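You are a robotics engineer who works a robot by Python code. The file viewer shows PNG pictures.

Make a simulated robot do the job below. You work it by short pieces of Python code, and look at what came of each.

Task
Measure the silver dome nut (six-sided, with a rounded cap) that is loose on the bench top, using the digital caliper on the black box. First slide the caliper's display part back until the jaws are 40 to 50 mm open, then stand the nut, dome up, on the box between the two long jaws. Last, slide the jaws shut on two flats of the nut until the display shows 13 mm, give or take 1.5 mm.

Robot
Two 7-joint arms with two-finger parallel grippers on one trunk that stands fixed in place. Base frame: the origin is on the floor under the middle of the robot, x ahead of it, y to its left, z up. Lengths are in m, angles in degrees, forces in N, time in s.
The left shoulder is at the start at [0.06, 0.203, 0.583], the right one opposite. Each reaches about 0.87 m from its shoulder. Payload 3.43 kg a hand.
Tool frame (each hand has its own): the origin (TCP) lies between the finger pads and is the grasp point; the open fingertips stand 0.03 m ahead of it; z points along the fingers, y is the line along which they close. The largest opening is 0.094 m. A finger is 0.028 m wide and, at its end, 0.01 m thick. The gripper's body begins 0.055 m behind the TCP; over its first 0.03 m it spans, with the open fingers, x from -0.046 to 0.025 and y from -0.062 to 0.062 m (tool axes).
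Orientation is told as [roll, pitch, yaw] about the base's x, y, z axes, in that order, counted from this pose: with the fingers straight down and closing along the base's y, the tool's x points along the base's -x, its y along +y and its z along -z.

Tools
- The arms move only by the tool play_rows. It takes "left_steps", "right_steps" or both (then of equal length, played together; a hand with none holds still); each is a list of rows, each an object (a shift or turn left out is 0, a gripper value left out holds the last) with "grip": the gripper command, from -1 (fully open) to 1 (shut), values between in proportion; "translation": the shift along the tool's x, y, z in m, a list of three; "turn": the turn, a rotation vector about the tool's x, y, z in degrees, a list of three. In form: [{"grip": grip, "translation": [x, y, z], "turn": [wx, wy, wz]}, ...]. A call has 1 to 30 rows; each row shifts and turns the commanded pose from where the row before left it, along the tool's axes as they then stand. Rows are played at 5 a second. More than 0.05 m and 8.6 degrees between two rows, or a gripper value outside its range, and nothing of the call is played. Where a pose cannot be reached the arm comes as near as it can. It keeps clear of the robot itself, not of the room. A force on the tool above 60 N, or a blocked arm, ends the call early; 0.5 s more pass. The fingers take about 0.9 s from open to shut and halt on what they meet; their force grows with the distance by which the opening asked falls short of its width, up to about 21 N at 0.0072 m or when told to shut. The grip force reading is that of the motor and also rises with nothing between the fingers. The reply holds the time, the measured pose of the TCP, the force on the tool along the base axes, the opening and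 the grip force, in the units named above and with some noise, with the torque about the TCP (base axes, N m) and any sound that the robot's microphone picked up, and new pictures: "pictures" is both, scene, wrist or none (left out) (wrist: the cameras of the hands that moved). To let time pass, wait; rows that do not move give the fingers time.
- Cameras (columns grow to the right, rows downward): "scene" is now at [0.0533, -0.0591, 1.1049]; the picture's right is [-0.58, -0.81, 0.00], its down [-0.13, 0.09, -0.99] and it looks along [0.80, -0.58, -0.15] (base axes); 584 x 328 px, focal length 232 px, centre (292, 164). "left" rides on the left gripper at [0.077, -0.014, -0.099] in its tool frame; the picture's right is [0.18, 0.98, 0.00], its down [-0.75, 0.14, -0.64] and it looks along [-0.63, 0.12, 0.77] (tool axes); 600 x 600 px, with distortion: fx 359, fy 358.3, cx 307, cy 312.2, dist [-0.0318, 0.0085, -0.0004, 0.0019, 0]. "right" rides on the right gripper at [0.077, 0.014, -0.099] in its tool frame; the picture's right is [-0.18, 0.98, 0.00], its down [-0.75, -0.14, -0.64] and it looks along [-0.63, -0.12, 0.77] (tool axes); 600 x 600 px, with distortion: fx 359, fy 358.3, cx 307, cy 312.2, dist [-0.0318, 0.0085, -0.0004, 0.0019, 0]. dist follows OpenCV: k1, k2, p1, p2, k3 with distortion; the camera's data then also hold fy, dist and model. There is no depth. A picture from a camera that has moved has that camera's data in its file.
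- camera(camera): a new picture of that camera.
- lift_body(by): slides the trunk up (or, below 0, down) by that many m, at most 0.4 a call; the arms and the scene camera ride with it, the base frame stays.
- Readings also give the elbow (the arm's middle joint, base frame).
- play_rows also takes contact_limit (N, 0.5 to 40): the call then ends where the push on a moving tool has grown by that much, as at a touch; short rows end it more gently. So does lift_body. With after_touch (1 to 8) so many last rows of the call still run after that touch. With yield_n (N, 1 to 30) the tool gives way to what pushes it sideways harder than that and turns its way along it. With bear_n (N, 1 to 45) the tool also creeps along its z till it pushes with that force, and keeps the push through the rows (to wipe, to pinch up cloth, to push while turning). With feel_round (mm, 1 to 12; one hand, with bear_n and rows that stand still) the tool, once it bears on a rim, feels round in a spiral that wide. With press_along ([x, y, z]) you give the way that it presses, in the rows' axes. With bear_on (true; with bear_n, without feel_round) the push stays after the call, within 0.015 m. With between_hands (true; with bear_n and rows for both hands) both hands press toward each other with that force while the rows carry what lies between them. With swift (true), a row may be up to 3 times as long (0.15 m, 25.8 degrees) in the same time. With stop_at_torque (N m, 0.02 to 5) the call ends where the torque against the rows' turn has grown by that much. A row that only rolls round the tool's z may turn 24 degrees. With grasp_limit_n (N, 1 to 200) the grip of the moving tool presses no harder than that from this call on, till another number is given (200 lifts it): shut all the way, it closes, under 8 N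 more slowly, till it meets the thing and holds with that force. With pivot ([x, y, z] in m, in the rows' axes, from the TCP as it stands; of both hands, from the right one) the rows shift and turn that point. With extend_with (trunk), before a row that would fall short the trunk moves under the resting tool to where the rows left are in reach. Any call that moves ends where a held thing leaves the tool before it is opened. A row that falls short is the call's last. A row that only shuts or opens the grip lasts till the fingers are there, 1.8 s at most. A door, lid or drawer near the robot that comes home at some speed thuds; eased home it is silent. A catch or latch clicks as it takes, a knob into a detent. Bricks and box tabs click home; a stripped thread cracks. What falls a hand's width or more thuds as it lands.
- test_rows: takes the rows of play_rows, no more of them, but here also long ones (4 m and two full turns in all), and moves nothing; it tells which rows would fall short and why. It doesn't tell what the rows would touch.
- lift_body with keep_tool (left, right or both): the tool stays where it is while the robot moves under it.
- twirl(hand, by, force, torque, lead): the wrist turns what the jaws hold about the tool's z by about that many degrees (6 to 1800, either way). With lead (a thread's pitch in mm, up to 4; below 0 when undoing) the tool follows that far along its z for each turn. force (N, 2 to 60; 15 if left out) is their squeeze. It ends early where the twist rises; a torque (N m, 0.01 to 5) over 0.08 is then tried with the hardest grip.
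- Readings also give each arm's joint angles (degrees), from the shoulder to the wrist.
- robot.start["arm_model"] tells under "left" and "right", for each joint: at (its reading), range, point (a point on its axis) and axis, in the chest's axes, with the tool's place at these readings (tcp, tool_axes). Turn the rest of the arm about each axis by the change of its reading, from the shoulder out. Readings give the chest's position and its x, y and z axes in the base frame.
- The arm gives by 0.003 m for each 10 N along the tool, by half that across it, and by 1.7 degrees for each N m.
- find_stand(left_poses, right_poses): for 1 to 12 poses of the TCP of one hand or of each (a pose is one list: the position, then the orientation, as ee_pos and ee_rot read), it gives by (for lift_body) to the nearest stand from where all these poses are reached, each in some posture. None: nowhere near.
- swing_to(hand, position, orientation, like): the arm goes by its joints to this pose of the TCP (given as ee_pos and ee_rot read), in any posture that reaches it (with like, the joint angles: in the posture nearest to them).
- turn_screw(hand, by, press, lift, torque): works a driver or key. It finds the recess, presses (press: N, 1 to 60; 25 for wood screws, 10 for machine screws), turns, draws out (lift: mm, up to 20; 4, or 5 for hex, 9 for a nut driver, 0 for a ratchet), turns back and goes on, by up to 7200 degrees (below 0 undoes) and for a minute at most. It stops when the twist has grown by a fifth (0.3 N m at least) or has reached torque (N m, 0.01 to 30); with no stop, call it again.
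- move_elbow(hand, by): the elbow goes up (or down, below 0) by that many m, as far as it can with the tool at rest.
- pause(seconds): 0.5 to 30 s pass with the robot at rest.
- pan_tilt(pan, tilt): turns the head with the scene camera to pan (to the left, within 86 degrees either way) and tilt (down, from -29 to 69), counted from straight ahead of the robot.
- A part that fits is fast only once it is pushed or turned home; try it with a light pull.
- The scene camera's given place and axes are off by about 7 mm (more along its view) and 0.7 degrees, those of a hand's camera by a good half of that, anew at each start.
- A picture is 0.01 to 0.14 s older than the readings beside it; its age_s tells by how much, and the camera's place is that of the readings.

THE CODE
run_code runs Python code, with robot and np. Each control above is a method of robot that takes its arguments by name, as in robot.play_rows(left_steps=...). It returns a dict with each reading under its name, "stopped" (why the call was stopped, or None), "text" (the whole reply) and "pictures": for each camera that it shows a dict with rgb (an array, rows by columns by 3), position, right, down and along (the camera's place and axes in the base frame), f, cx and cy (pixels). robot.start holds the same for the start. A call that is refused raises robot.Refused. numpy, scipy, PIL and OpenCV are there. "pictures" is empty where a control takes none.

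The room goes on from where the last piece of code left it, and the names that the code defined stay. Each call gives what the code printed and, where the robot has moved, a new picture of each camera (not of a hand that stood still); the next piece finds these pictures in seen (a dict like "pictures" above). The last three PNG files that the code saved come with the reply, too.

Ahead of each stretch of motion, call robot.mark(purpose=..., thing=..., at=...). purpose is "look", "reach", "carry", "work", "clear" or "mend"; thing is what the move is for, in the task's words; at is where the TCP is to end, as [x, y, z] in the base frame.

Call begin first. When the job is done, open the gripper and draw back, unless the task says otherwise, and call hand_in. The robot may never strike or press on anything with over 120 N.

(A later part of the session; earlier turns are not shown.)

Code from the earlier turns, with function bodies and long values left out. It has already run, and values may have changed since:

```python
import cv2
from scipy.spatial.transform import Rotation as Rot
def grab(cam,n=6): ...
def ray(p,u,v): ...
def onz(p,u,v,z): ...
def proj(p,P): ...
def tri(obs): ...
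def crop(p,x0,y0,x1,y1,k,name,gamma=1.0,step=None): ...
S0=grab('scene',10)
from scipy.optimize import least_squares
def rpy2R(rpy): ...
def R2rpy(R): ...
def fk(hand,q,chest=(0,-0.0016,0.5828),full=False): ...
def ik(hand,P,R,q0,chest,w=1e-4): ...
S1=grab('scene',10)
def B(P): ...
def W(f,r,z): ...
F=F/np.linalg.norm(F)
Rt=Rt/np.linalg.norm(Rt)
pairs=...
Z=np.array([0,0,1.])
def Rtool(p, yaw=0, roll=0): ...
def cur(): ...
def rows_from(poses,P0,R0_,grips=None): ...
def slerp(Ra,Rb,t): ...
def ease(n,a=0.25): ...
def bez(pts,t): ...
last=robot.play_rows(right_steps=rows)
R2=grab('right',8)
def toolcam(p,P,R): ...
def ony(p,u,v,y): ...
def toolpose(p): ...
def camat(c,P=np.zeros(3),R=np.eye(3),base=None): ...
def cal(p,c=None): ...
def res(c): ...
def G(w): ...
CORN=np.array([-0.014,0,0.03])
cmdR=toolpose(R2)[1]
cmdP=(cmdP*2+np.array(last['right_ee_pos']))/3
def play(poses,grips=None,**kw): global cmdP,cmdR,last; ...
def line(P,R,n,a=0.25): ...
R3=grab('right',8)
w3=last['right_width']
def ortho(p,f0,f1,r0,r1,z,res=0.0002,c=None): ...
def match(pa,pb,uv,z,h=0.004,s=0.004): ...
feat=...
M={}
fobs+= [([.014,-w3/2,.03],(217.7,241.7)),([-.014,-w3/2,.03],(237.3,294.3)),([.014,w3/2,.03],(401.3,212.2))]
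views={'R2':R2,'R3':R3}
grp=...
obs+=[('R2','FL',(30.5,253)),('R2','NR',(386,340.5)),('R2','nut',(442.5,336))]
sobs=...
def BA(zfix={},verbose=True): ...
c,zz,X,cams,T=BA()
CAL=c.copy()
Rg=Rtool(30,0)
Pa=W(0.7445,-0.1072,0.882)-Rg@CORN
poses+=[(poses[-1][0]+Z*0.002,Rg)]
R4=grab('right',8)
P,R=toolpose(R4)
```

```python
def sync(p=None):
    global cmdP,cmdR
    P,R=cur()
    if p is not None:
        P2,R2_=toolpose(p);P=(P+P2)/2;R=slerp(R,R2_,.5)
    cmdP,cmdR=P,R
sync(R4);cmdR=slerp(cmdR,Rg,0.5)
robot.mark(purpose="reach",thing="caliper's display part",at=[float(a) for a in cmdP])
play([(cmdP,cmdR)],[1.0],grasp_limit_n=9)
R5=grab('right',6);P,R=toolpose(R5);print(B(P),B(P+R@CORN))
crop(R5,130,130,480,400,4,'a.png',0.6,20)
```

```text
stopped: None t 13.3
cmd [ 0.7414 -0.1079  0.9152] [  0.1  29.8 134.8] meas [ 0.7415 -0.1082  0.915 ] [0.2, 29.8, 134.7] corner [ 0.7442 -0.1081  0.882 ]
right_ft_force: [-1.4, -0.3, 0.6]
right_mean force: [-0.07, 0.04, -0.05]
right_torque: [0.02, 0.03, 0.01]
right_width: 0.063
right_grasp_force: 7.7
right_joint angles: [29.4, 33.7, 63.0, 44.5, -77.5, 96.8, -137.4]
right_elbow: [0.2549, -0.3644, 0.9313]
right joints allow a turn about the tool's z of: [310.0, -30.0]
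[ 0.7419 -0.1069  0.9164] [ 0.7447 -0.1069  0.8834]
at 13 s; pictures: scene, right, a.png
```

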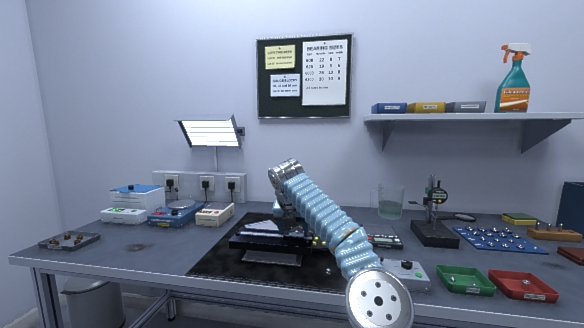

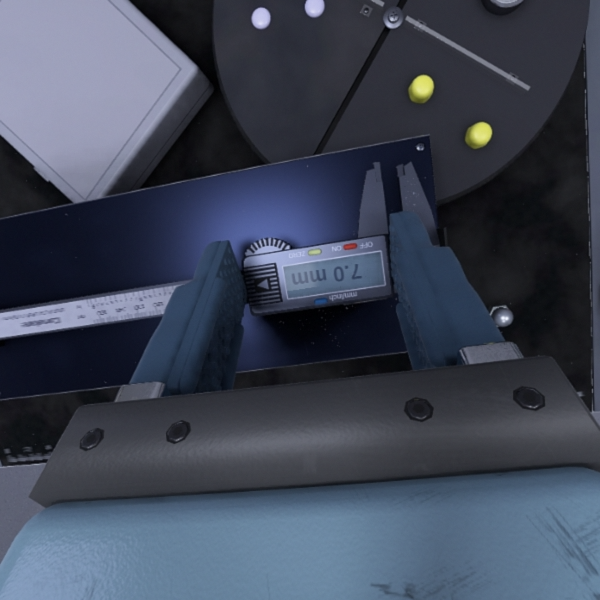

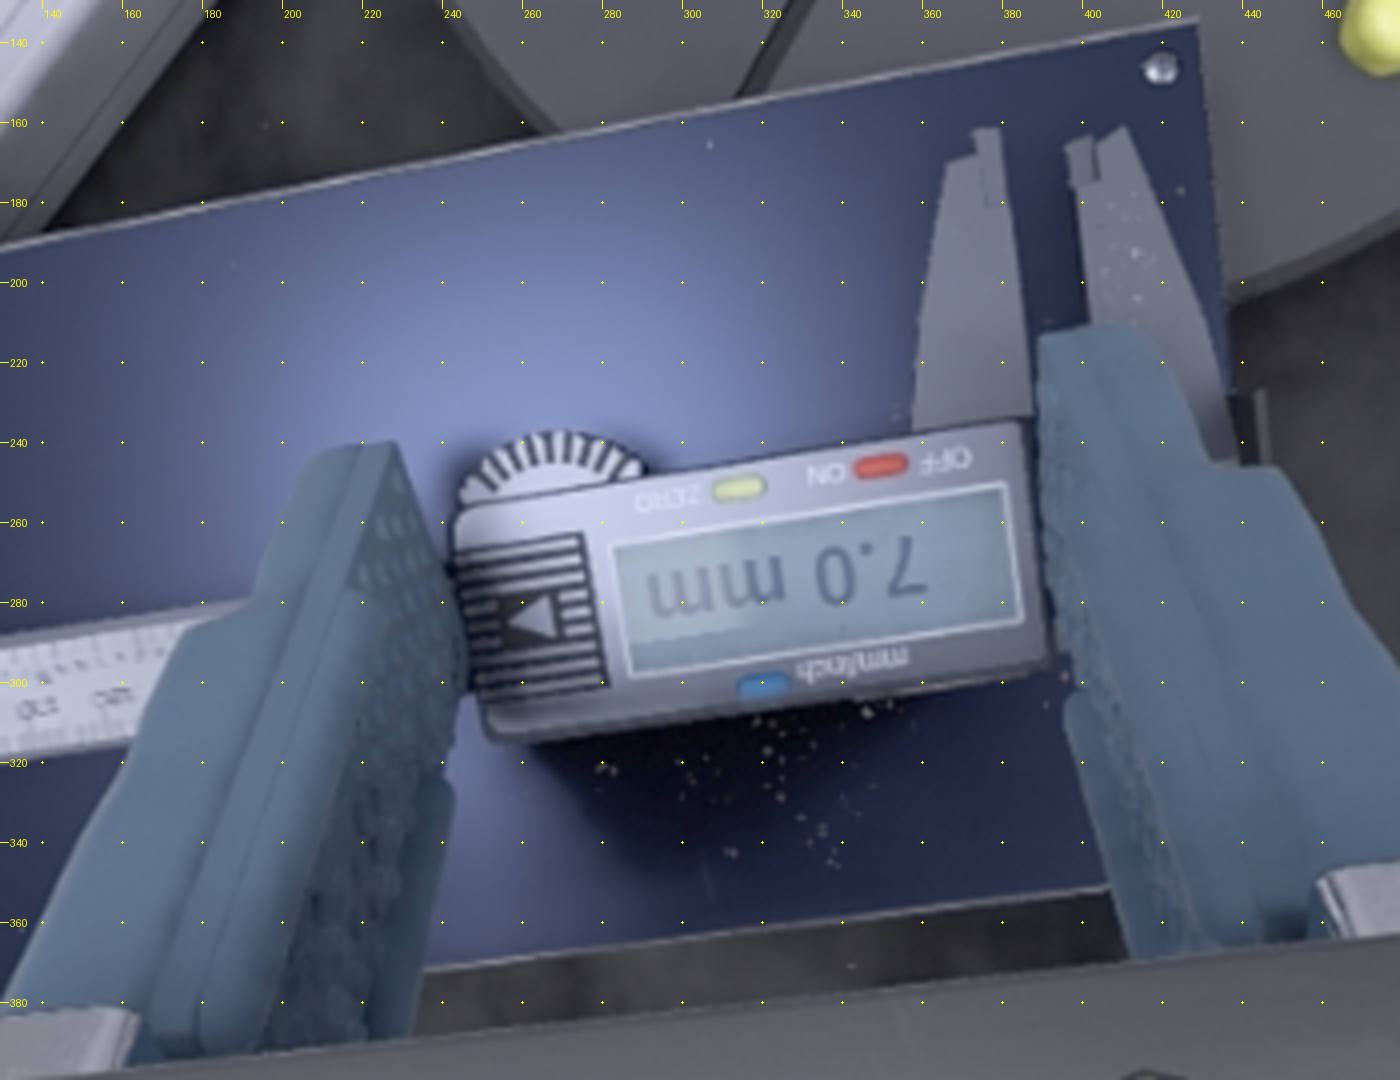

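```python
Pgrip0=cmdP.copy()
Pt=cmdP-Rt*0.039
poses=line(Pt,cmdR,10,0.2)
t=robot.test_rows(right_steps=rows_from(poses,cmdP,cmdR))['text'];print(t)
if 'every row' in t:
    robot.mark(purpose="work",thing="caliper's display part",at=[float(a) for a in Pt])
    play(poses,contact_limit=12)
    R6=grab('right',6);P,R=toolpose(R6);print(B(P),B(P+R@CORN))
    crop(R6,200,100,600,400,3,'a.png',0.6,20)
```

```text
every row is in reach
stopped: None t 15.7
cmd [ 0.7414 -0.1469  0.9152] [  0.1  29.8 134.8] meas [ 0.7417 -0.1473  0.9137] [0.3, 29.8, 134.8] corner [ 0.7444 -0.1471  0.8807]
right_ft_force: [-1.1, -0.4, -0.2]
right_torque: [-0.03, 0.05, 0.03]
right_width: 0.0629
right_grasp_force: 7.6
right_joint angles: [18.0, 39.2, 58.5, 33.4, -82.4, 99.1, -139.6]
right_elbow: [0.2923, -0.3285, 0.9202]
right joints allow a turn about the tool's z of: [310.0, -30.0]
[ 0.7412 -0.1469  0.9169] [ 0.744  -0.1467  0.8839]
at 16 s; pictures: scene, right, a.png
```

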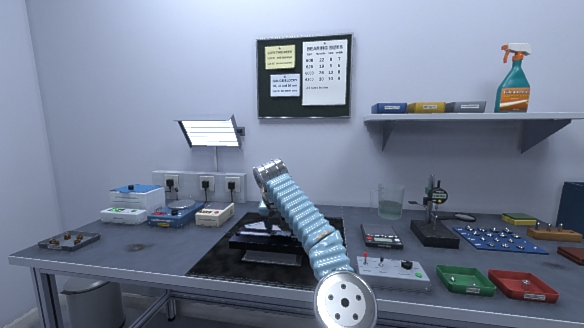

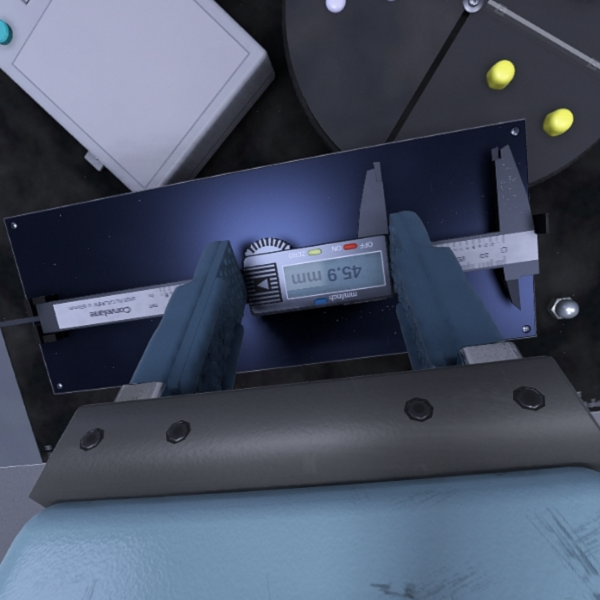

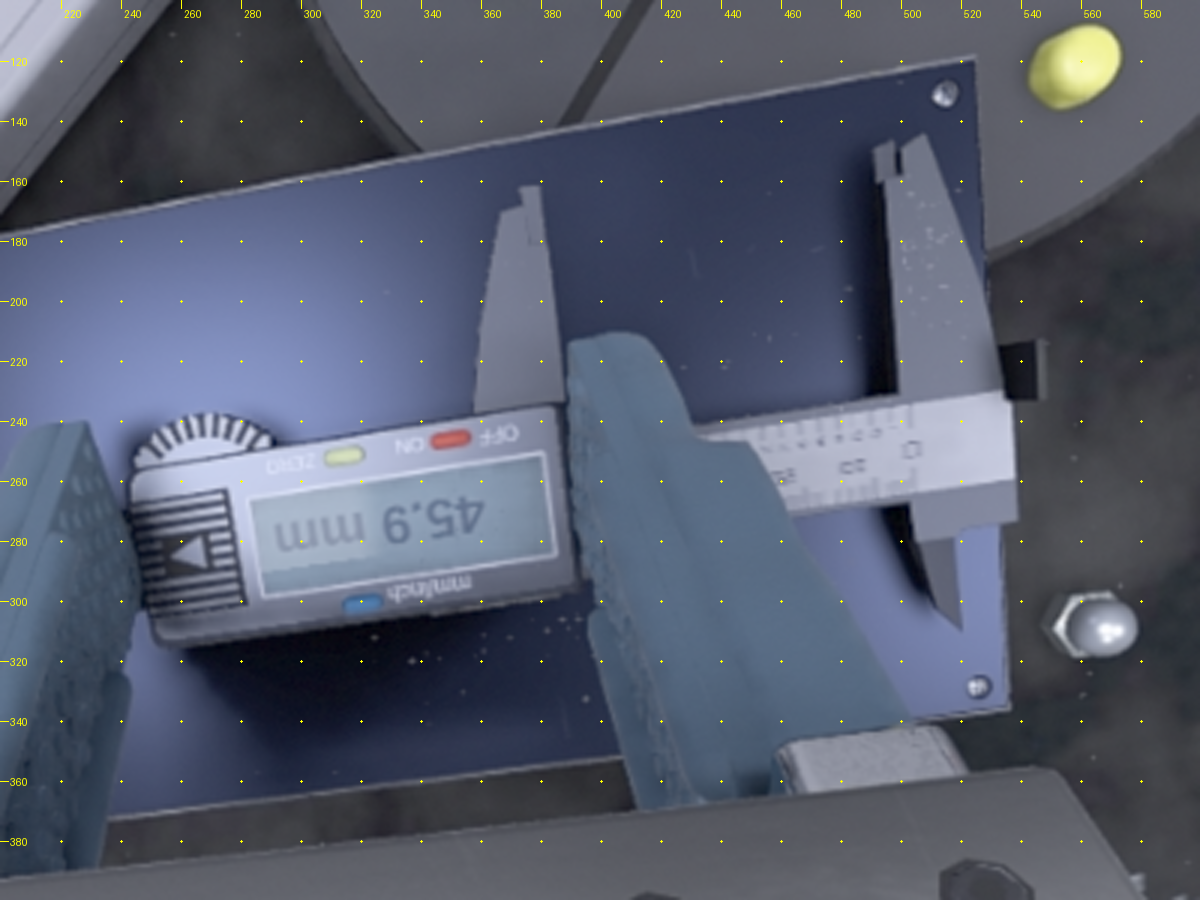

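```python
views.update(R4=R4,R5=R5,R6=R6)
def addm(k,va,uv,vb,z,thr=0.75,**kw):
    b,mx=match(views[va],views[vb],uv,z,**kw)
    ok=mx>thr and 5<b[0]<595 and 5<b[1]<400
    print(k,vb,b.round(1),round(mx,2),ok)
    if ok: obs.append((vb,k,tuple(b)))
for k in ['scrFR','FR','sp1','red','yel','tri','d75','dmm','off','zero','b1','mjt','fjt','thumb','hub','le']:
    addm(k,'R3',M[k][1],'R4',zz[grp[k]]+.003)
for k in ['scrFR','FR','b1','fjt','hub','le']: addm(k,'R3',M[k][1],'R5',zz[grp[k]]+.003)
for k in ['scrFR','FR','scrNL','NL','b1','b2']: addm(k,'R3',M[k][1],'R6',zz[grp[k]]+.003)
grp.update(scrFL='box1',scrNR='box1',b0='beam',bc='beam')
for k,uv in dict(scrFL=(36.3,258),scrNR=(378.2,334.8),b0=(353.3,278),bc=(376.7,284.8)).items():
    obs.append(('R2',k,uv));addm(k,'R2',uv,'R6',zz[grp[k]]+.003,thr=.6)
addm('FL','R2',(30.5,253),'R6',.872);addm('NR','R2',(386,340.5),'R6',.872,thr=.6)
c,zz,X,cams,T=BA()
print({k:B(X[k]) for k in('FL','FR','NL','NR','nut')})
for v in T: print(v,B(T[v][0]+T[v][1]@CORN))
crop(R6,535,280,595,335,16,'a.png',0.7,5);crop(R5,475,290,535,345,16,'b.png',0.7,5)
```

```text
scrFR R4 [419.5 145.9] 0.92 True
FR R4 [428.3 133.5] 0.92 True
sp1 R4 [306.1 164.8] 0.85 True
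red R4 [347.  246.4] 0.98 True
yel R4 [310.7 252. ] 0.96 True
tri R4 [260.3 284.6] 0.98 True
d75 R4 [345.1 271.5] 0.97 True
dmm R4 [305.7 277.9] 0.81 True
off R4 [362.6 245.3] 0.96 True
zero R4 [292.2 254.5] 0.98 True
b1 R4 [ 40.8 320.7] 0.88 True
mjt R4 [371.5 165.7] 0.97 True
fjt R4 [402.7 165.1] 0.93 True
thumb R4 [265.2 242.1] 0.96 True
hub R4 [391.5  16.9] 0.89 True
le R4 [526.8  86.3] 0.98 True
scrFR R5 [420.2 146.6] 0.93 True
FR R5 [428.9 134.3] 0.93 True
b1 R5 [ 41.7 320.9] 0.89 True
fjt R5 [404.2 165.1] 0.92 True
hub R5 [392.3  18.2] 0.89 True
le R5 [527.6  87.5] 0.98 True
scrFR R6 [514.8 130.9] 0.9 True
FR R6 [524.7 118.2] 0.94 True
scrNL R6 [ 59.1 385.4] 0.96 True
NL R6 [ 54.  393.7] 0.96 True
b1 R6 [111.4 310.3] 0.85 True
b2 R6 [ 56.4 317.5] 0.98 True
scrFL R6 [ 13.3 225.2] 0.9 True
scrNR R6 [523.8 327.4] 0.44 False
b0 R6 [503. 250.] 0.58 False
bc R6 [536.7 259.4] 0.87 True
FL R6 [  3.4 218.2] 0.51 False
NR R6 [534.9 335.3] 0.75 True
cost 25.81350140529006 228 109 cal [ 0.0007 -0.0018  0.002 ] [-0.509  -0.0045 -0.6552]
[[ 0.2   1.17 -0.05  0.03 -0.01  0.1 ]
 [-0.28 -0.05  0.23 -0.02  0.04  0.04]
 [-0.57 -0.76  0.51  0.05 -0.02 -0.04]
 [ 0.03  0.31 -0.3  -0.04 -0.03 -0.03]
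 [ 0.56 -0.46 -0.32 -0.02  0.03 -0.02]]
{'beam': (0.8763, 0.0015), 'box': (0.8695, 0.0015), 'box1': (0.8696, 0.0016), 'btn': (0.886, 0.0017), 'disp': (0.8853, 0.0015), 'hub': (0.83, 0.003), 'jaw': (0.8771, 0.0021), 'jaw2': (0.8774, 0.0019), 'nut': (0.8091, 0.0034), 'thumb': (0.8837, 0.002), 'tt': (0.8347, 0.0023)}
{'FL': array([ 0.8   , -0.3019,  0.8695]), 'FR': array([ 0.8006, -0.0509,  0.8695]), 'NL': array([ 0.7042, -0.3019,  0.8695]), 'NR': array([ 0.705 , -0.0507,  0.8695]), 'nut': array([ 0.6995, -0.0008,  0.8091])}
R2 [ 0.738  -0.0834  0.9499]
R3 [ 0.7452 -0.1065  0.9033]
R4 [ 0.7443 -0.1067  0.883 ]
R5 [ 0.7445 -0.1071  0.8831]
R6 [ 0.7447 -0.1468  0.8835]
at 16 s; pictures: a.png, b.png
```

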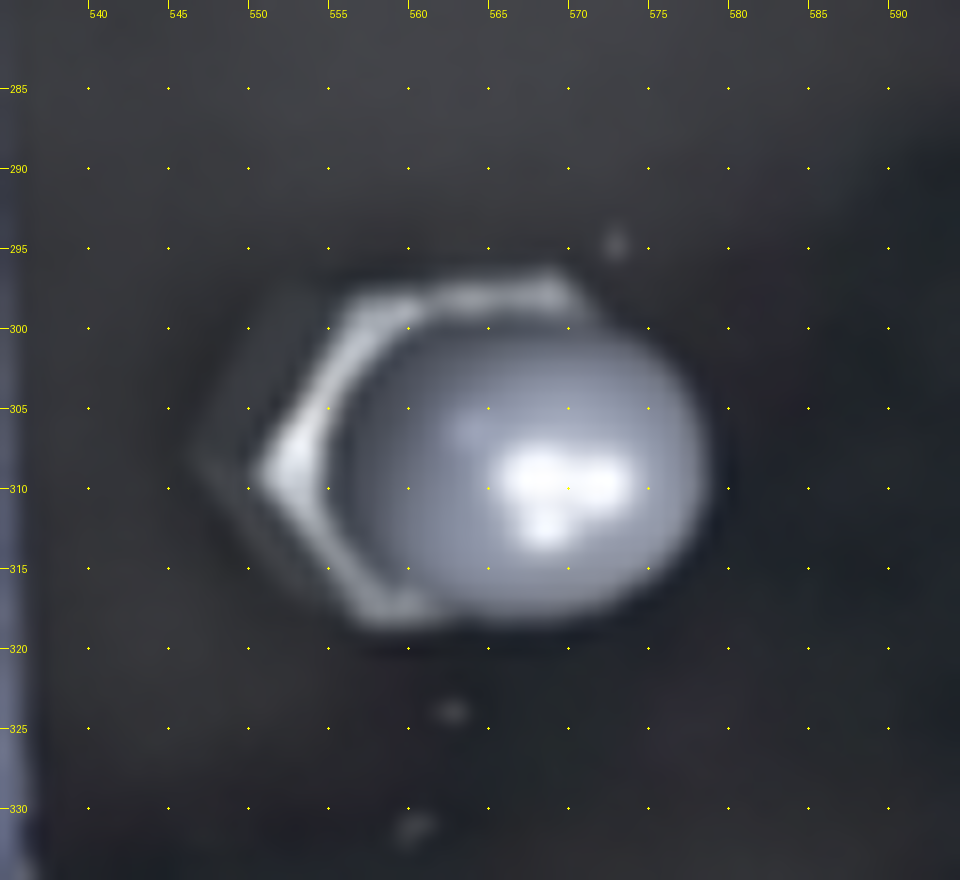

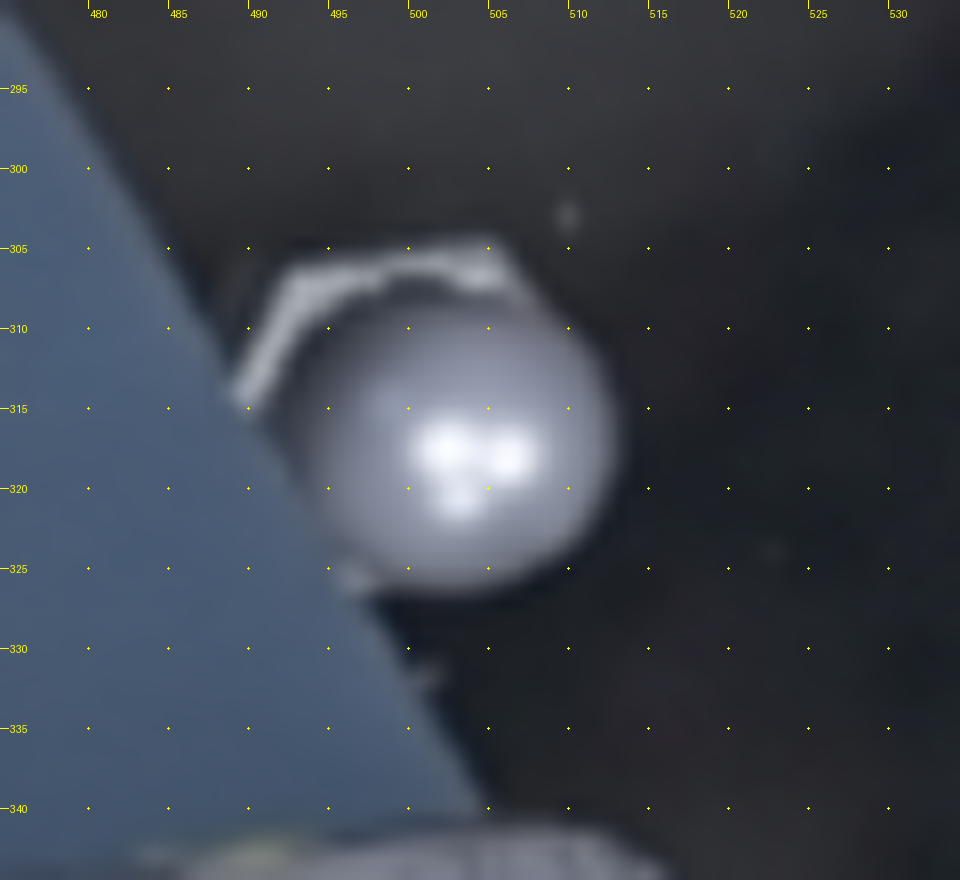

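```python
grp.update(n1='hex',n2='hex',n3='hex',n4='hex',m1='mat',m2='mat')
obs+=[('R6','n1',(550.3,309)),('R6','n2',(556.3,297.8)),('R6','n3',(569.3,296.3)),('R6','n4',(557.3,318.8)),
('R5','n2',(492.5,306)),('R5','n3',(505.3,304.3)),('R5','n4',(496,326.7)),
('R2','n1',(431.3,336.3)),('R2','n2',(435,328)),('R2','n3',(445.3,326.8)),('R2','n4',(437.3,344.8)),
('R6','m1',(573,294.8)),('R5','m1',(510,303)),('R6','m2',(562.8,324)),('R5','m2',(501,331.8)),('R5','nut',(503,317.3)),('R6','nut',(568,309.2))]
c,zz,X,cams,T=BA({'beam':(0.8803,0.0003)});CAL=c.copy()
print({k:B(X[k]) for k in('FL','FR','NL','NR','nut','n1','n2','n3','n4')})
for v in T: print(v,B(T[v][0]+T[v][1]@CORN))
def hexfit(pts,idx):
    def rs(x): return np.concatenate([[x[0]+x[2]*np.sin(x[3]+np.radians(60*i))-p[0],x[1]+x[2]*np.cos(x[3]+np.radians(60*i))-p[1]] for p,i in zip(pts,idx)])
    s=least_squares(rs,[*np.mean(pts,0)[:2],.0075,0]);return s.x[:3],np.degrees(s.x[3]),np.abs(s.fun).max()
print(hexfit([B(X[k]) for k in('n1','n2','n3','n4')],[3,2,1,4]))
for k,(u,v) in dict(mjt=(379.5,161.5),mjb=(388,233.5),fjt=(494,160),fjb=(499,231)).items(): print(k,B(onz(cams['R6'],u,v,zz['beam'])))
print('toggle',B(tri([(S0,366.7,216),(S1,364.7,253.8)])[0]))
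for nm,P,y,ps in [('place',W(0.766,-0.087,0.874),0,(22,24,26,28)),('over',W(0.760,-0.087,0.895),0,(24,26,28,30)),('pick',W(0.696,-0.003,0.805),-30,(24,28))]:
    for p in ps:
        R=Rtool(p,y);q,e,ea=ik('right',P-R@CORN,R,np.array(last['right_joint angles']),last['chest position']);print(nm,p,q.round(0),round(e,4),round(ea,1))
```

```text
cost 36.29572947565187 263 123 cal [ 0.0008 -0.0018  0.0017] [-0.4998  0.0139 -0.6581]
[[ 1.01  1.05 -0.58  0.03  0.02  0.11]
 [-0.34  0.09  0.37 -0.03  0.04  0.04]
 [-0.61 -0.66  1.    0.06 -0.02 -0.05]
 [ 0.04  0.46  0.23 -0.03 -0.02 -0.06]
 [ 0.01 -0.85  0.08 -0.02 -0.   -0.  ]]
{'beam': (0.8801, 0.0003), 'box': (0.873, 0.0007), 'box1': (0.8732, 0.0008), 'btn': (0.8894, 0.0011), 'disp': (0.8887, 0.0008), 'hex': (0.8082, 0.0011), 'hub': (0.8341, 0.0025), 'jaw': (0.8806, 0.0016), 'jaw2': (0.8809, 0.0014), 'mat': (0.8046, 0.0019), 'nut': (0.8135, 0.0013), 'thumb': (0.8872, 0.0015), 'tt': (0.8387, 0.0016)}
{'FL': array([ 0.7992, -0.2985,  0.873 ]), 'FR': array([ 0.7999, -0.0516,  0.873 ]), 'NL': array([ 0.705 , -0.2984,  0.873 ]), 'NR': array([ 0.7059, -0.0514,  0.873 ]), 'nut': array([ 0.7004, -0.0022,  0.8135]), 'n1': array([ 0.7006, -0.0097,  0.8082]), 'n2': array([ 0.7071, -0.0059,  0.8082]), 'n3': array([0.7071, 0.0019, 0.8082]), 'n4': array([ 0.6935, -0.0055,  0.8082])}
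R2 [ 0.7387 -0.0838  0.9493]
R3 [ 0.7451 -0.1066  0.9034]
R4 [ 0.7442 -0.1068  0.8835]
R5 [ 0.7444 -0.1072  0.8836]
R6 [ 0.7446 -0.1461  0.8839]
(array([ 0.7004, -0.0019,  0.0078]), np.float64(0.735787302567589), np.float64(0.00024938820794484506))
mjt [ 0.7913 -0.1134  0.8801]
mjb [ 0.7615 -0.1133  0.8801]
fjt [ 0.7843 -0.0678  0.8801]
fjb [ 0.7556 -0.0677  0.8801]
toggle [0.7027 0.105  0.8692]
place 22 [  13.   42.   31.   13.  -59.  101. -157.] 0.0014 1.6
place 24 [  17.   43.   57.   16.  -83.  103. -154.] 0.0 0.0
place 26 [  25.   39.   60.   30.  -79.  100. -147.] 0.0 0.0
place 28 [  29.   36.   62.   37.  -78.   97. -144.] 0.0 0.0
over 24 [  11.   41.   33.   13.  -63.  101. -157.] 0.0017 1.9
over 26 [  12.   41.   38.   13.  -68.  102. -157.] 0.0001 0.2
over 28 [  23.   37.   60.   29.  -80.  100. -148.] 0.0 0.0
over 30 [  27.   35.   61.   37.  -79.   98. -144.] 0.0 0.0
pick 24 [  50.   16.   51.   76.  -56.   87. -107.] 0.0 0.0
pick 28 [  48.   14.   49.   79.  -58.   84. -104.] 0.0 0.0
at 16 s; pictures: none, as the robot has not moved
```

```python
from scipy.interpolate import PchipInterpolator
OBS=dict(box=([.705,-.299,.848],[.800,-.0515,.873]),cal=([.716,-.29,.873],[.792,-.045,.881]),ctl=([.62,.075,.80],[.74,.27,.855]),tog=([.69,.095,.84],[.72,.115,.882]),tt=([.785,-.14,.80],[.95,.045,.85]))
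def gpts(w):
    out=[]
    def bx(x0,x1,y0,y1,z0,z1):
        g=np.stack(np.meshgrid(np.linspace(x0,x1,6),np.linspace(y0,y1,max(3,int(abs(y1-y0)/.005))),np.linspace(z0,z1,10)),-1).reshape(-1,3);out.append(g)
    for s in(-1,1):
        bx(-.014,.014,s*w/2,s*(w/2+.01),.005,.03);bx(-.016,.016,s*w/2,s*(w/2+.017),-.055,.005)
    bx(-.046,.025,-.062,.062,-.12,-.055)
    return np.concatenate(out)
def clear(P,R,w,extra={}):
    p=gpts(w)@R.T+P;p=np.stack([p@F,p@Rt,p[:,2]],1);o={}
    for k,(lo,hi) in {**OBS,**extra}.items():
        o[k]=round(float(np.linalg.norm(np.maximum(0,np.maximum(np.array(lo)-p,p-np.array(hi))),axis=1).min()*1000))
    return o
def state():
    R=cmdR;c=B(cmdP+R@CORN);z=R[:,2]
    return [*c,np.degrees(np.arccos(-z[2])),np.degrees(np.arctan2(R[:,1]@F,R[:,1]@Rt))]
def keys(ks):
    # ks: (row, f, r, z of fingertip's low corner, pitch, yaw, width)
    ks=np.array(ks,float);I=PchipInterpolator(ks[:,0],ks[:,1:]);poses=[];ws=[]
    for i in range(1,int(ks[-1,0])+1):
        f,r_,z,p,y,w=I(i);R=Rtool(p,y);poses.append((W(f,r_,z)-R@CORN,R));ws.append(w)
    return poses,ws
nut=np.array([0.7004,-0.0019]);yawN=-29.3
fw=np.array([np.cos(np.radians(yawN)),-np.sin(np.radians(yawN))]);cg=nut-0.004*fw
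s0=state();print(s0);Pgrip1=cmdP.copy();Rgrip1=cmdR.copy()
poses,ws=keys([(0,*s0,.073),(1,s0[0],s0[1],s0[2]+.004,30,0,.073),(3,.736,-.144,.902,30,-1,.073),(6,.712,-.10,.912,29,-10,.055),(9,.697,-.035,.906,28,-23,.034),(12,cg[0]-.003,cg[1],.872,28,yawN,.034),(15,cg[0],cg[1],.834,28,yawN,.034),(16,cg[0],cg[1],.83,28,yawN,.034)])
sl=dict(sl=([.735,-.178,.873],[.768,-.115,.890]))
for (P,R),w in zip(poses,ws): print(B(P+R@CORN),round(w,3),clear(P,R,w,sl))
print(robot.test_rows(right_steps=rows_from(poses,cmdP,cmdR))['text'])
```

```text
[np.float64(0.7442013438689506), np.float64(-0.1468445769399463), np.float64(0.8822580209515481), np.float64(29.846696482084027), np.float64(-0.13319797150377383)]
[ 0.7442 -0.1468  0.8863] 0.073 {'box': 13, 'cal': 5, 'ctl': 176, 'tog': 190, 'tt': 52, 'sl': 5}
[ 0.7414 -0.146   0.8942] 0.073 {'box': 21, 'cal': 13, 'ctl': 178, 'tog': 191, 'tt': 60, 'sl': 6}
[ 0.736 -0.144  0.902] 0.073 {'box': 29, 'cal': 21, 'ctl': 179, 'tog': 190, 'tt': 70, 'sl': 12}
[ 0.7288 -0.1354  0.9067] 0.07 {'box': 34, 'cal': 26, 'ctl': 173, 'tog': 185, 'tt': 78, 'sl': 17}
[ 0.7198 -0.1186  0.9105] 0.063 {'box': 37, 'cal': 29, 'ctl': 162, 'tog': 174, 'tt': 83, 'sl': 23}
[ 0.712 -0.1    0.912] 0.055 {'box': 39, 'cal': 31, 'ctl': 149, 'tog': 160, 'tt': 87, 'sl': 27}
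[ 0.7058 -0.0785  0.9112] 0.047 {'box': 38, 'cal': 30, 'ctl': 134, 'tog': 142, 'tt': 88, 'sl': 29}
[ 0.7003 -0.0542  0.9091] 0.038 {'box': 36, 'cal': 29, 'ctl': 115, 'tog': 121, 'tt': 89, 'sl': 46}
[ 0.697 -0.035  0.906] 0.034 {'box': 33, 'cal': 26, 'ctl': 99, 'tog': 102, 'tt': 88, 'sl': 64}
[ 0.6954 -0.0207  0.8983] 0.034 {'box': 26, 'cal': 19, 'ctl': 83, 'tog': 86, 'tt': 83, 'sl': 75}
[ 0.6943 -0.0088  0.8854] 0.034 {'box': 23, 'cal': 16, 'ctl': 65, 'tog': 70, 'tt': 74, 'sl': 80}
[ 0.6939 -0.0039  0.872 ] 0.034 {'box': 23, 'cal': 20, 'ctl': 53, 'tog': 63, 'tt': 66, 'sl': 82}
[ 0.6947 -0.0039  0.8581] 0.034 {'box': 14, 'cal': 13, 'ctl': 46, 'tog': 63, 'tt': 59, 'sl': 73}
[ 0.6961 -0.0039  0.8437] 0.034 {'box': 12, 'cal': 12, 'ctl': 43, 'tog': 62, 'tt': 55, 'sl': 64}
[ 0.6969 -0.0039  0.834 ] 0.034 {'box': 12, 'cal': 11, 'ctl': 43, 'tog': 62, 'tt': 53, 'sl': 59}
[ 0.6969 -0.0039  0.83  ] 0.034 {'box': 12, 'cal': 11, 'ctl': 43, 'tog': 62, 'tt': 53, 'sl': 58}
every row is in reach
at 16 s; pictures: scene
```

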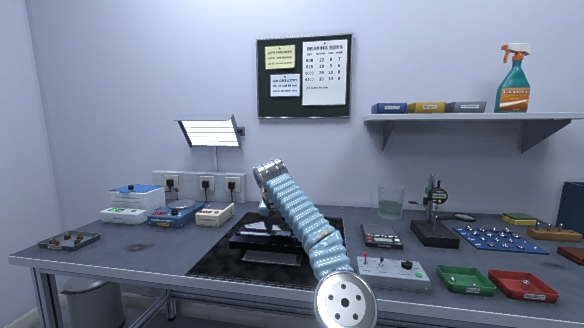

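```python
Rn=Rtool(28,yawN);cl=clear(W(*cg,.804)-Rn@CORN,Rn,.03,sl);print(cl)
poses,ws=keys([(0,*s0,.073),(1,s0[0],s0[1],s0[2]+.004,30,0,.073),(3,.736,-.145,.903,30,-1,.073),(6,.712,-.10,.912,29,-10,.043),(8,.700,-.054,.910,28.3,-19,.03),(9,.697,-.035,.906,28,-23,.03),(12,cg[0]-.003,cg[1],.872,28,yawN,.03),(15,cg[0],cg[1],.834,28,yawN,.03),(16,cg[0],cg[1],.83,28,yawN,.03)])
if min(cl.values())>=6:
    robot.mark(purpose="clear",thing="caliper's display part",at=[float(a) for a in cmdP])
    play([(cmdP,cmdR)],[G(.073)])
    if last['right_width']>0.069:
        robot.mark(purpose="reach",thing="silver dome nut",at=[float(a) for a in poses[-1][0]])
        play(poses,[G(w) for w in ws])
        R7=grab('right',8);w7=last['right_width'];P,R=toolpose(R7);print(B(P),B(P+R@CORN))
        crop(R7,230,200,400,340,7,'a.png',0.6,10)
```

```text
{'box': 12, 'cal': 11, 'ctl': 44, 'tog': 57, 'tt': 54, 'sl': 54}
stopped: None t 16.3
cmd [ 0.7414 -0.1469  0.9152] [  0.1  29.8 134.8] meas [ 0.7419 -0.1478  0.914 ] [0.3, 29.7, 134.9] corner [ 0.7446 -0.1476  0.881 ]
right_ft_force: [0.9, 0.5, 0.5]
right_mean force: [-0.7, -0.41, -0.03]
right_torque: [-0.01, 0.01, 0.0]
right_width: 0.0727
right_grasp_force: 0.0
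right_joint angles: [17.5, 39.4, 58.3, 32.7, -82.6, 99.3, -140.0]
right_elbow: [0.2915, -0.3266, 0.9221]
right joints allow a turn about the tool's z of: [310.0, -30.0]
stopped: None t 19.9
cmd [ 0.6954 -0.0047  0.8631] [ -0.   28.  105.6] meas [ 0.6961 -0.005   0.8605] [-0.2, 28.1, 105.6] corner [ 0.6977 -0.0042  0.8274]
right_ft_force: [0.3, 0.1, -0.3]
right_torque: [0.03, -0.04, 0.0]
right_width: 0.0298
right_grasp_force: 0.0
right_joint angles: [54.9, 17.9, 63.5, 74.5, -63.6, 91.2, -105.3]
right_elbow: [0.1557, -0.3863, 0.9691]
right joints allow a turn about the tool's z of: [280.0, -70.0]
[ 0.6961 -0.0043  0.8627] [ 0.6977 -0.0034  0.8297]
at 20 s; pictures: scene, right, a.png
```

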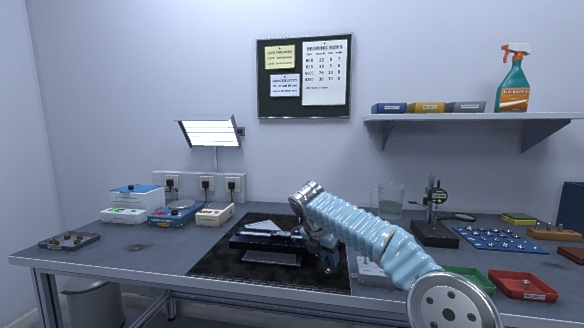

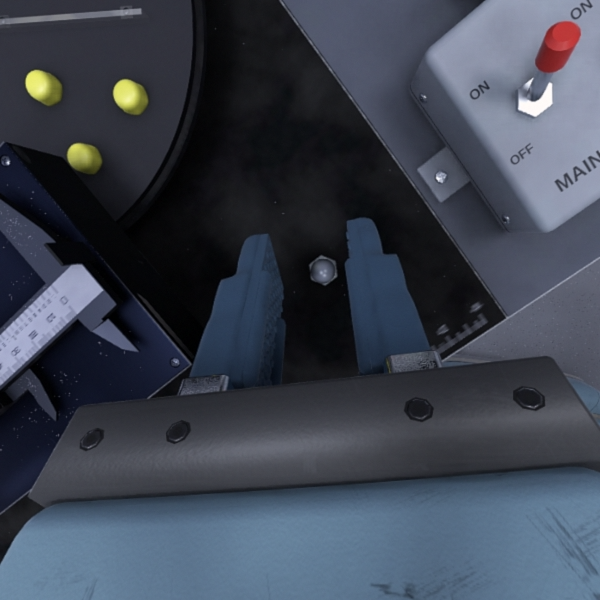

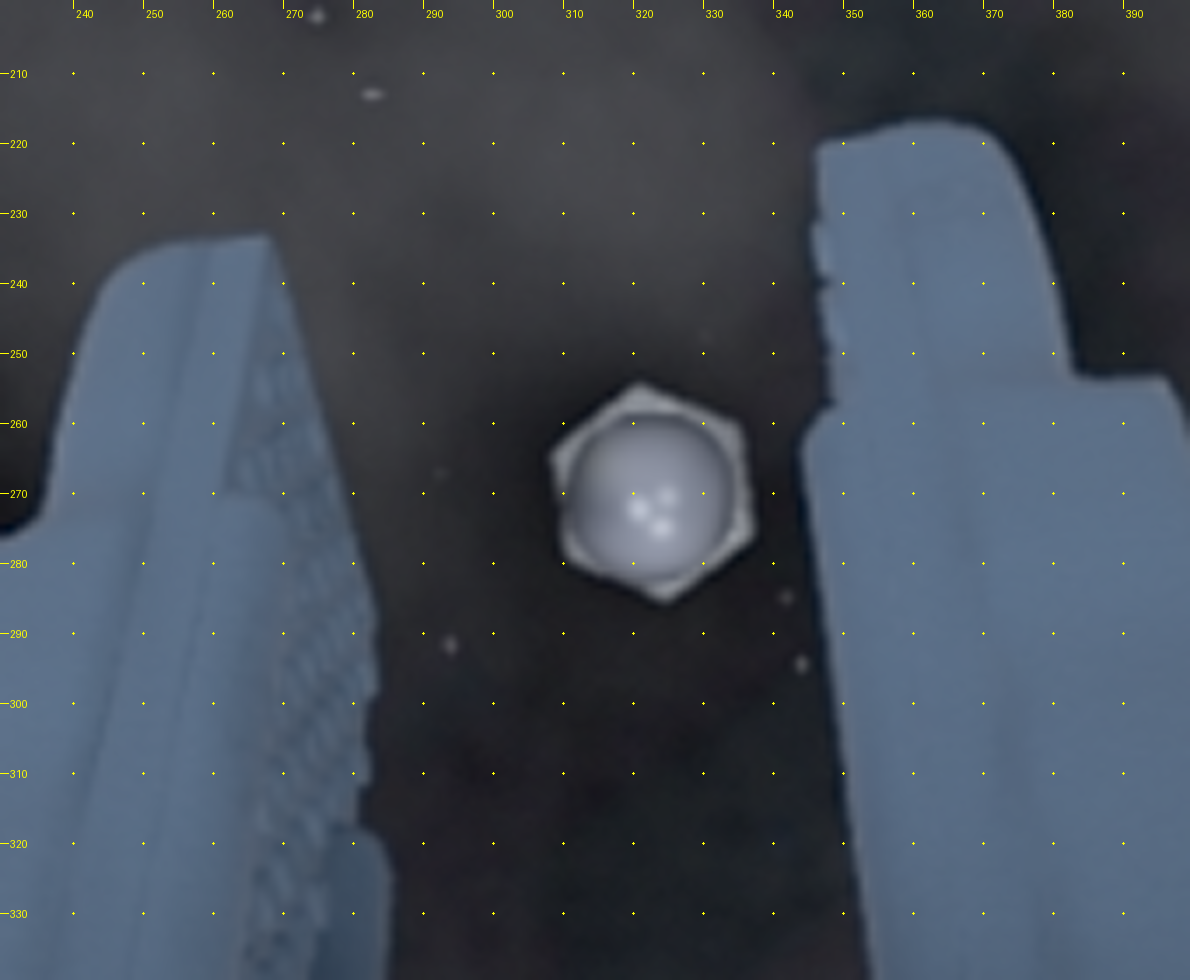

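```python
views['R7']=R7
fobs+=[([.014,-w7/2,.03],(268.2,233)),([-.014,-w7/2,.03],(283.3,287)),([.014,w7/2,.03],(346,220.3))]
for k in('n1','n2','n3','n4','m1','m2','scrFR','scrNR','bc'): print(k,proj(cal(R7),X[k]))
grp.update(n5='hex',n6='hex')
obs+=[('R7','n1',(310.3,279.7)),('R7','n2',(308,264.5)),('R7','n3',(320.7,254)),('R7','n5',(335.3,260)),('R7','n6',(337.7,275.7)),('R7','n4',(324.7,285.8)),('R7','nut',(322.7,271.5)),('R2','n6',(447.5,343.7)),('R7','m2',(342,285)),('R6','scrNR',(525.7,328.3))]
for k in('scrFR','scrNR','bc'): addm(k,'R6',proj(cams['R6'],X[k])[0],'R7',zz[grp[k]],thr=.7)
c,zz,X,cams,T=BA({'beam':(0.8803,0.0005)});CAL=c.copy()
for v in T: print(v,B(T[v][0]+T[v][1]@CORN))
print(hexfit([B(X[k]) for k in('n1','n2','n3','n4','n5','n6')],[3,2,1,4,0,5]))
R=T['R7'][1];print(np.degrees(np.arctan2(R[:,1]@F,R[:,1]@Rt)))
```

```text
n1 [[306.7934 280.8098]]
n2 [[304.5842 265.8121]]
n3 [[317.161  256.1444]]
n4 [[322.049  286.9635]]
m1 [[324.8314 250.6986]]
m2 [[336.4005 287.4494]]
scrFR [[ -1.5526 163.5481]]
scrNR [[169.5205 364.3483]]
bc [[100.7516 292.5119]]
scrFR R7 [  5.2 160. ] 0.71 True
scrNR R7 [175.6 359.8] 0.5 False
bc R7 [102.9 290.5] 0.97 True
cost 48.244332459224054 299 133 cal [ 0.0005 -0.0019  0.0015] [-0.3715  0.0422 -0.7502]
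[[ 0.56  1.12 -0.18  0.02  0.04  0.08]
 [-0.49 -0.02  0.47 -0.05  0.04  0.03]
 [-0.75 -0.82  1.01  0.07 -0.02 -0.06]
 [-0.11  0.3   0.25 -0.03 -0.01 -0.06]
 [ 0.04 -0.83 -0.13  0.    0.01 -0.02]
 [ 0.68  0.28 -0.19 -0.03 -0.04  0.07]]
{'beam': (0.8798, 0.0006), 'box': (0.8717, 0.0007), 'box1': (0.8715, 0.0006), 'btn': (0.8884, 0.0011), 'disp': (0.8877, 0.0009), 'hex': (0.8064, 0.0009), 'hub': (0.8325, 0.0024), 'jaw': (0.8796, 0.0017), 'jaw2': (0.8798, 0.0015), 'mat': (0.8008, 0.0011), 'nut': (0.8111, 0.001), 'thumb': (0.8862, 0.0016), 'tt': (0.8373, 0.0016)}
R2 [ 0.7383 -0.0836  0.9497]
R3 [ 0.7451 -0.1064  0.9035]
R4 [ 0.7442 -0.1066  0.8835]
R5 [ 0.7444 -0.107   0.8836]
R6 [ 0.7446 -0.1462  0.8837]
R7 [ 0.698  -0.0041  0.8295]
(array([ 0.7003, -0.0009,  0.0079]), np.float64(0.7802875510354284), np.float64(0.00015431554977785034))
-29.27963209000228
at 20 s; pictures: none, as the robot has not moved
```

```python
nut=np.array([0.7003,-0.0009]);cg=nut-0.0035*fw-np.array([0.001,-0.0002])
Pa=W(*cg,0.8055)-Rn@CORN
poses=line(Pa,Rn,6,0.15)+[(Pa-Z*0.001*i,Rn) for i in range(1,8)]
poses+=[(poses[-1][0]+Z*0.0007,Rn)]
robot.mark(purpose="reach",thing="silver dome nut",at=[float(a) for a in Pa-Z*0.004])
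play(poses,contact_limit=2.5,after_touch=1)
R8=grab('right',8);P,R=toolpose(R8);print(B(P),B(P+R@CORN))
crop(R8,230,200,400,340,7,'a.png',0.6,10)
```

```text
stopped: None t 23.7
cmd [ 0.6947 -0.0033  0.8323] [ -0.   28.  105.6] meas [ 0.6939 -0.0042  0.8333] [-0.2, 28.1, 105.6] corner [ 0.6956 -0.0035  0.8002]
right_ft_force: [-0.1, 0.4, -0.5]
right_torque: [-0.02, -0.05, 0.01]
right_width: 0.0298
right_grasp_force: 0.1
right_joint angles: [57.9, 16.9, 62.9, 80.2, -62.4, 86.3, -102.8]
right_elbow: [0.1503, -0.3903, 0.9663]
right joints allow a turn about the tool's z of: [280.0, -70.0]
a touch in row 13; it went on from row 14
[ 0.6954 -0.0027  0.8351] [ 0.6971 -0.0019  0.802 ]
at 24 s; pictures: scene, right, a.png
```

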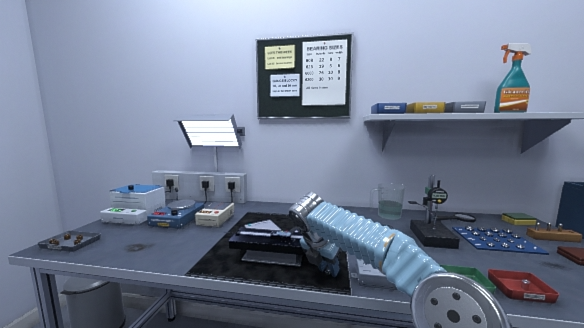

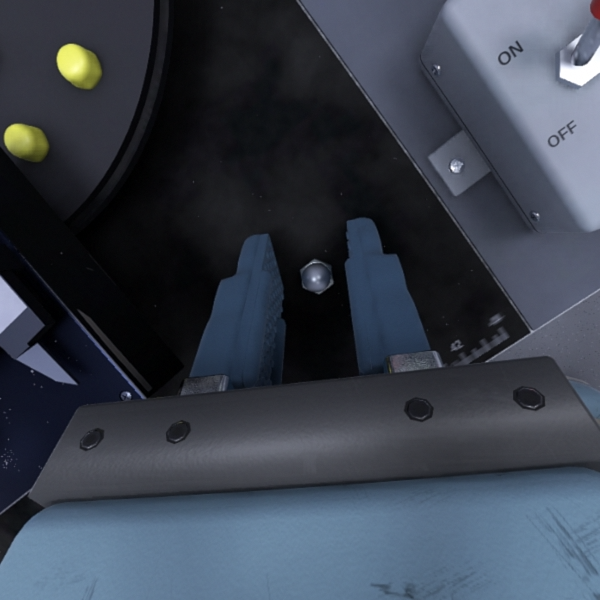

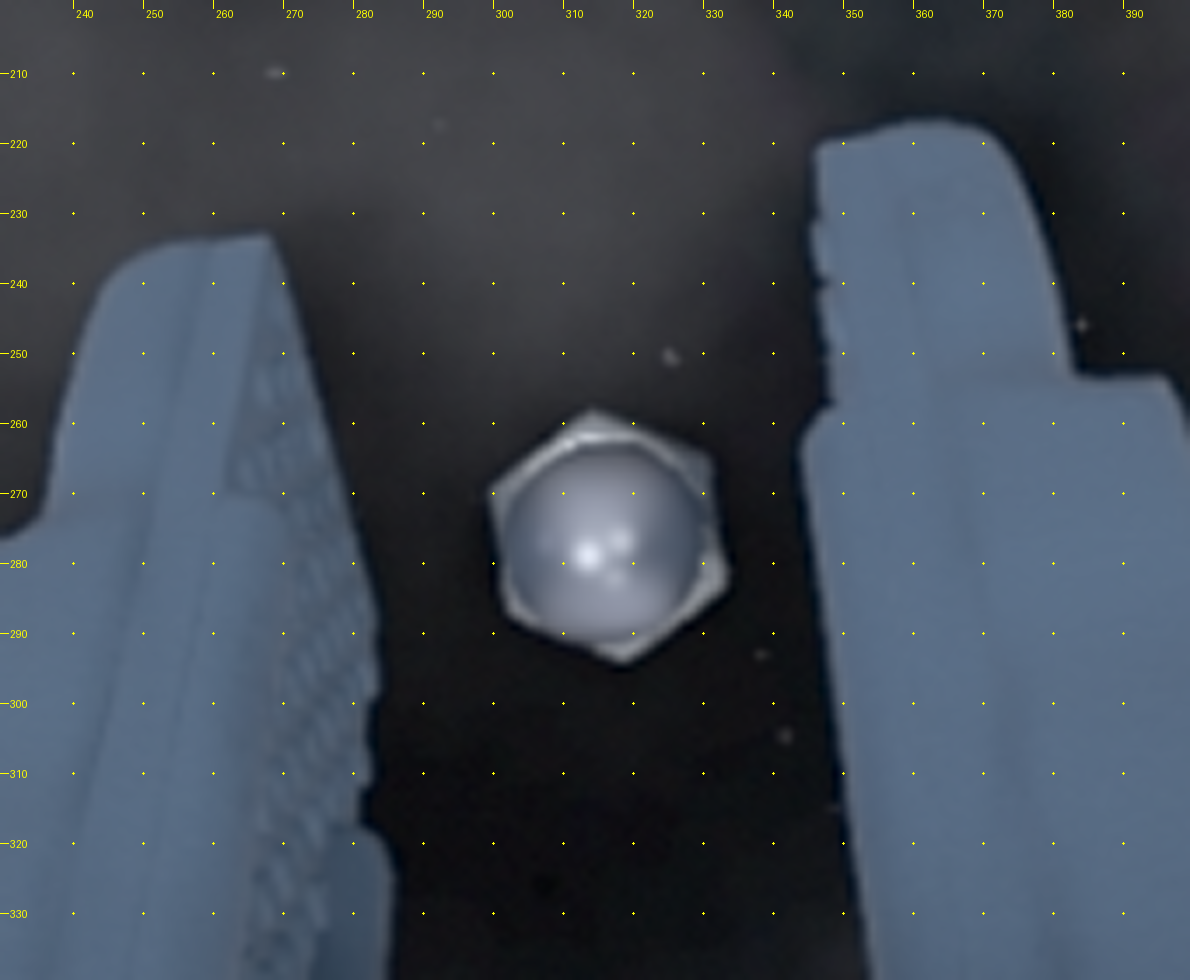

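```python
cmdP=cmdP+Z*(0.8344-cmdP[2])
robot.mark(purpose="reach",thing="silver dome nut",at=[float(a) for a in cmdP])
play([(cmdP,cmdR)],[1.0],grasp_limit_n=10)
R9=grab('right',8);P,R=toolpose(R9);print(B(P),B(P+R@CORN))
crop(R9,230,200,400,340,7,'a.png',0.6,10)
```

```text
stopped: None t 25.7
cmd [ 0.6947 -0.0033  0.8344] [ -0.   28.  105.6] meas [ 0.6952 -0.004   0.8348] [0.2, 28.1, 105.7] corner [ 0.6967 -0.0031  0.8017]
right_ft_force: [-1.0, -0.6, 2.4]
right_mean force: [-0.23, -0.18, 1.22]
right_torque: [-0.01, 0.02, -0.03]
right_width: 0.0125
right_grasp_force: 7.5
right_joint angles: [57.4, 17.1, 62.7, 79.7, -62.6, 86.9, -103.0]
right_elbow: [0.1512, -0.3891, 0.969]
right joints allow a turn about the tool's z of: [280.0, -70.0]
[ 0.6963 -0.004   0.8359] [ 0.6979 -0.0031  0.8028]
at 26 s; pictures: scene, right, a.png
```

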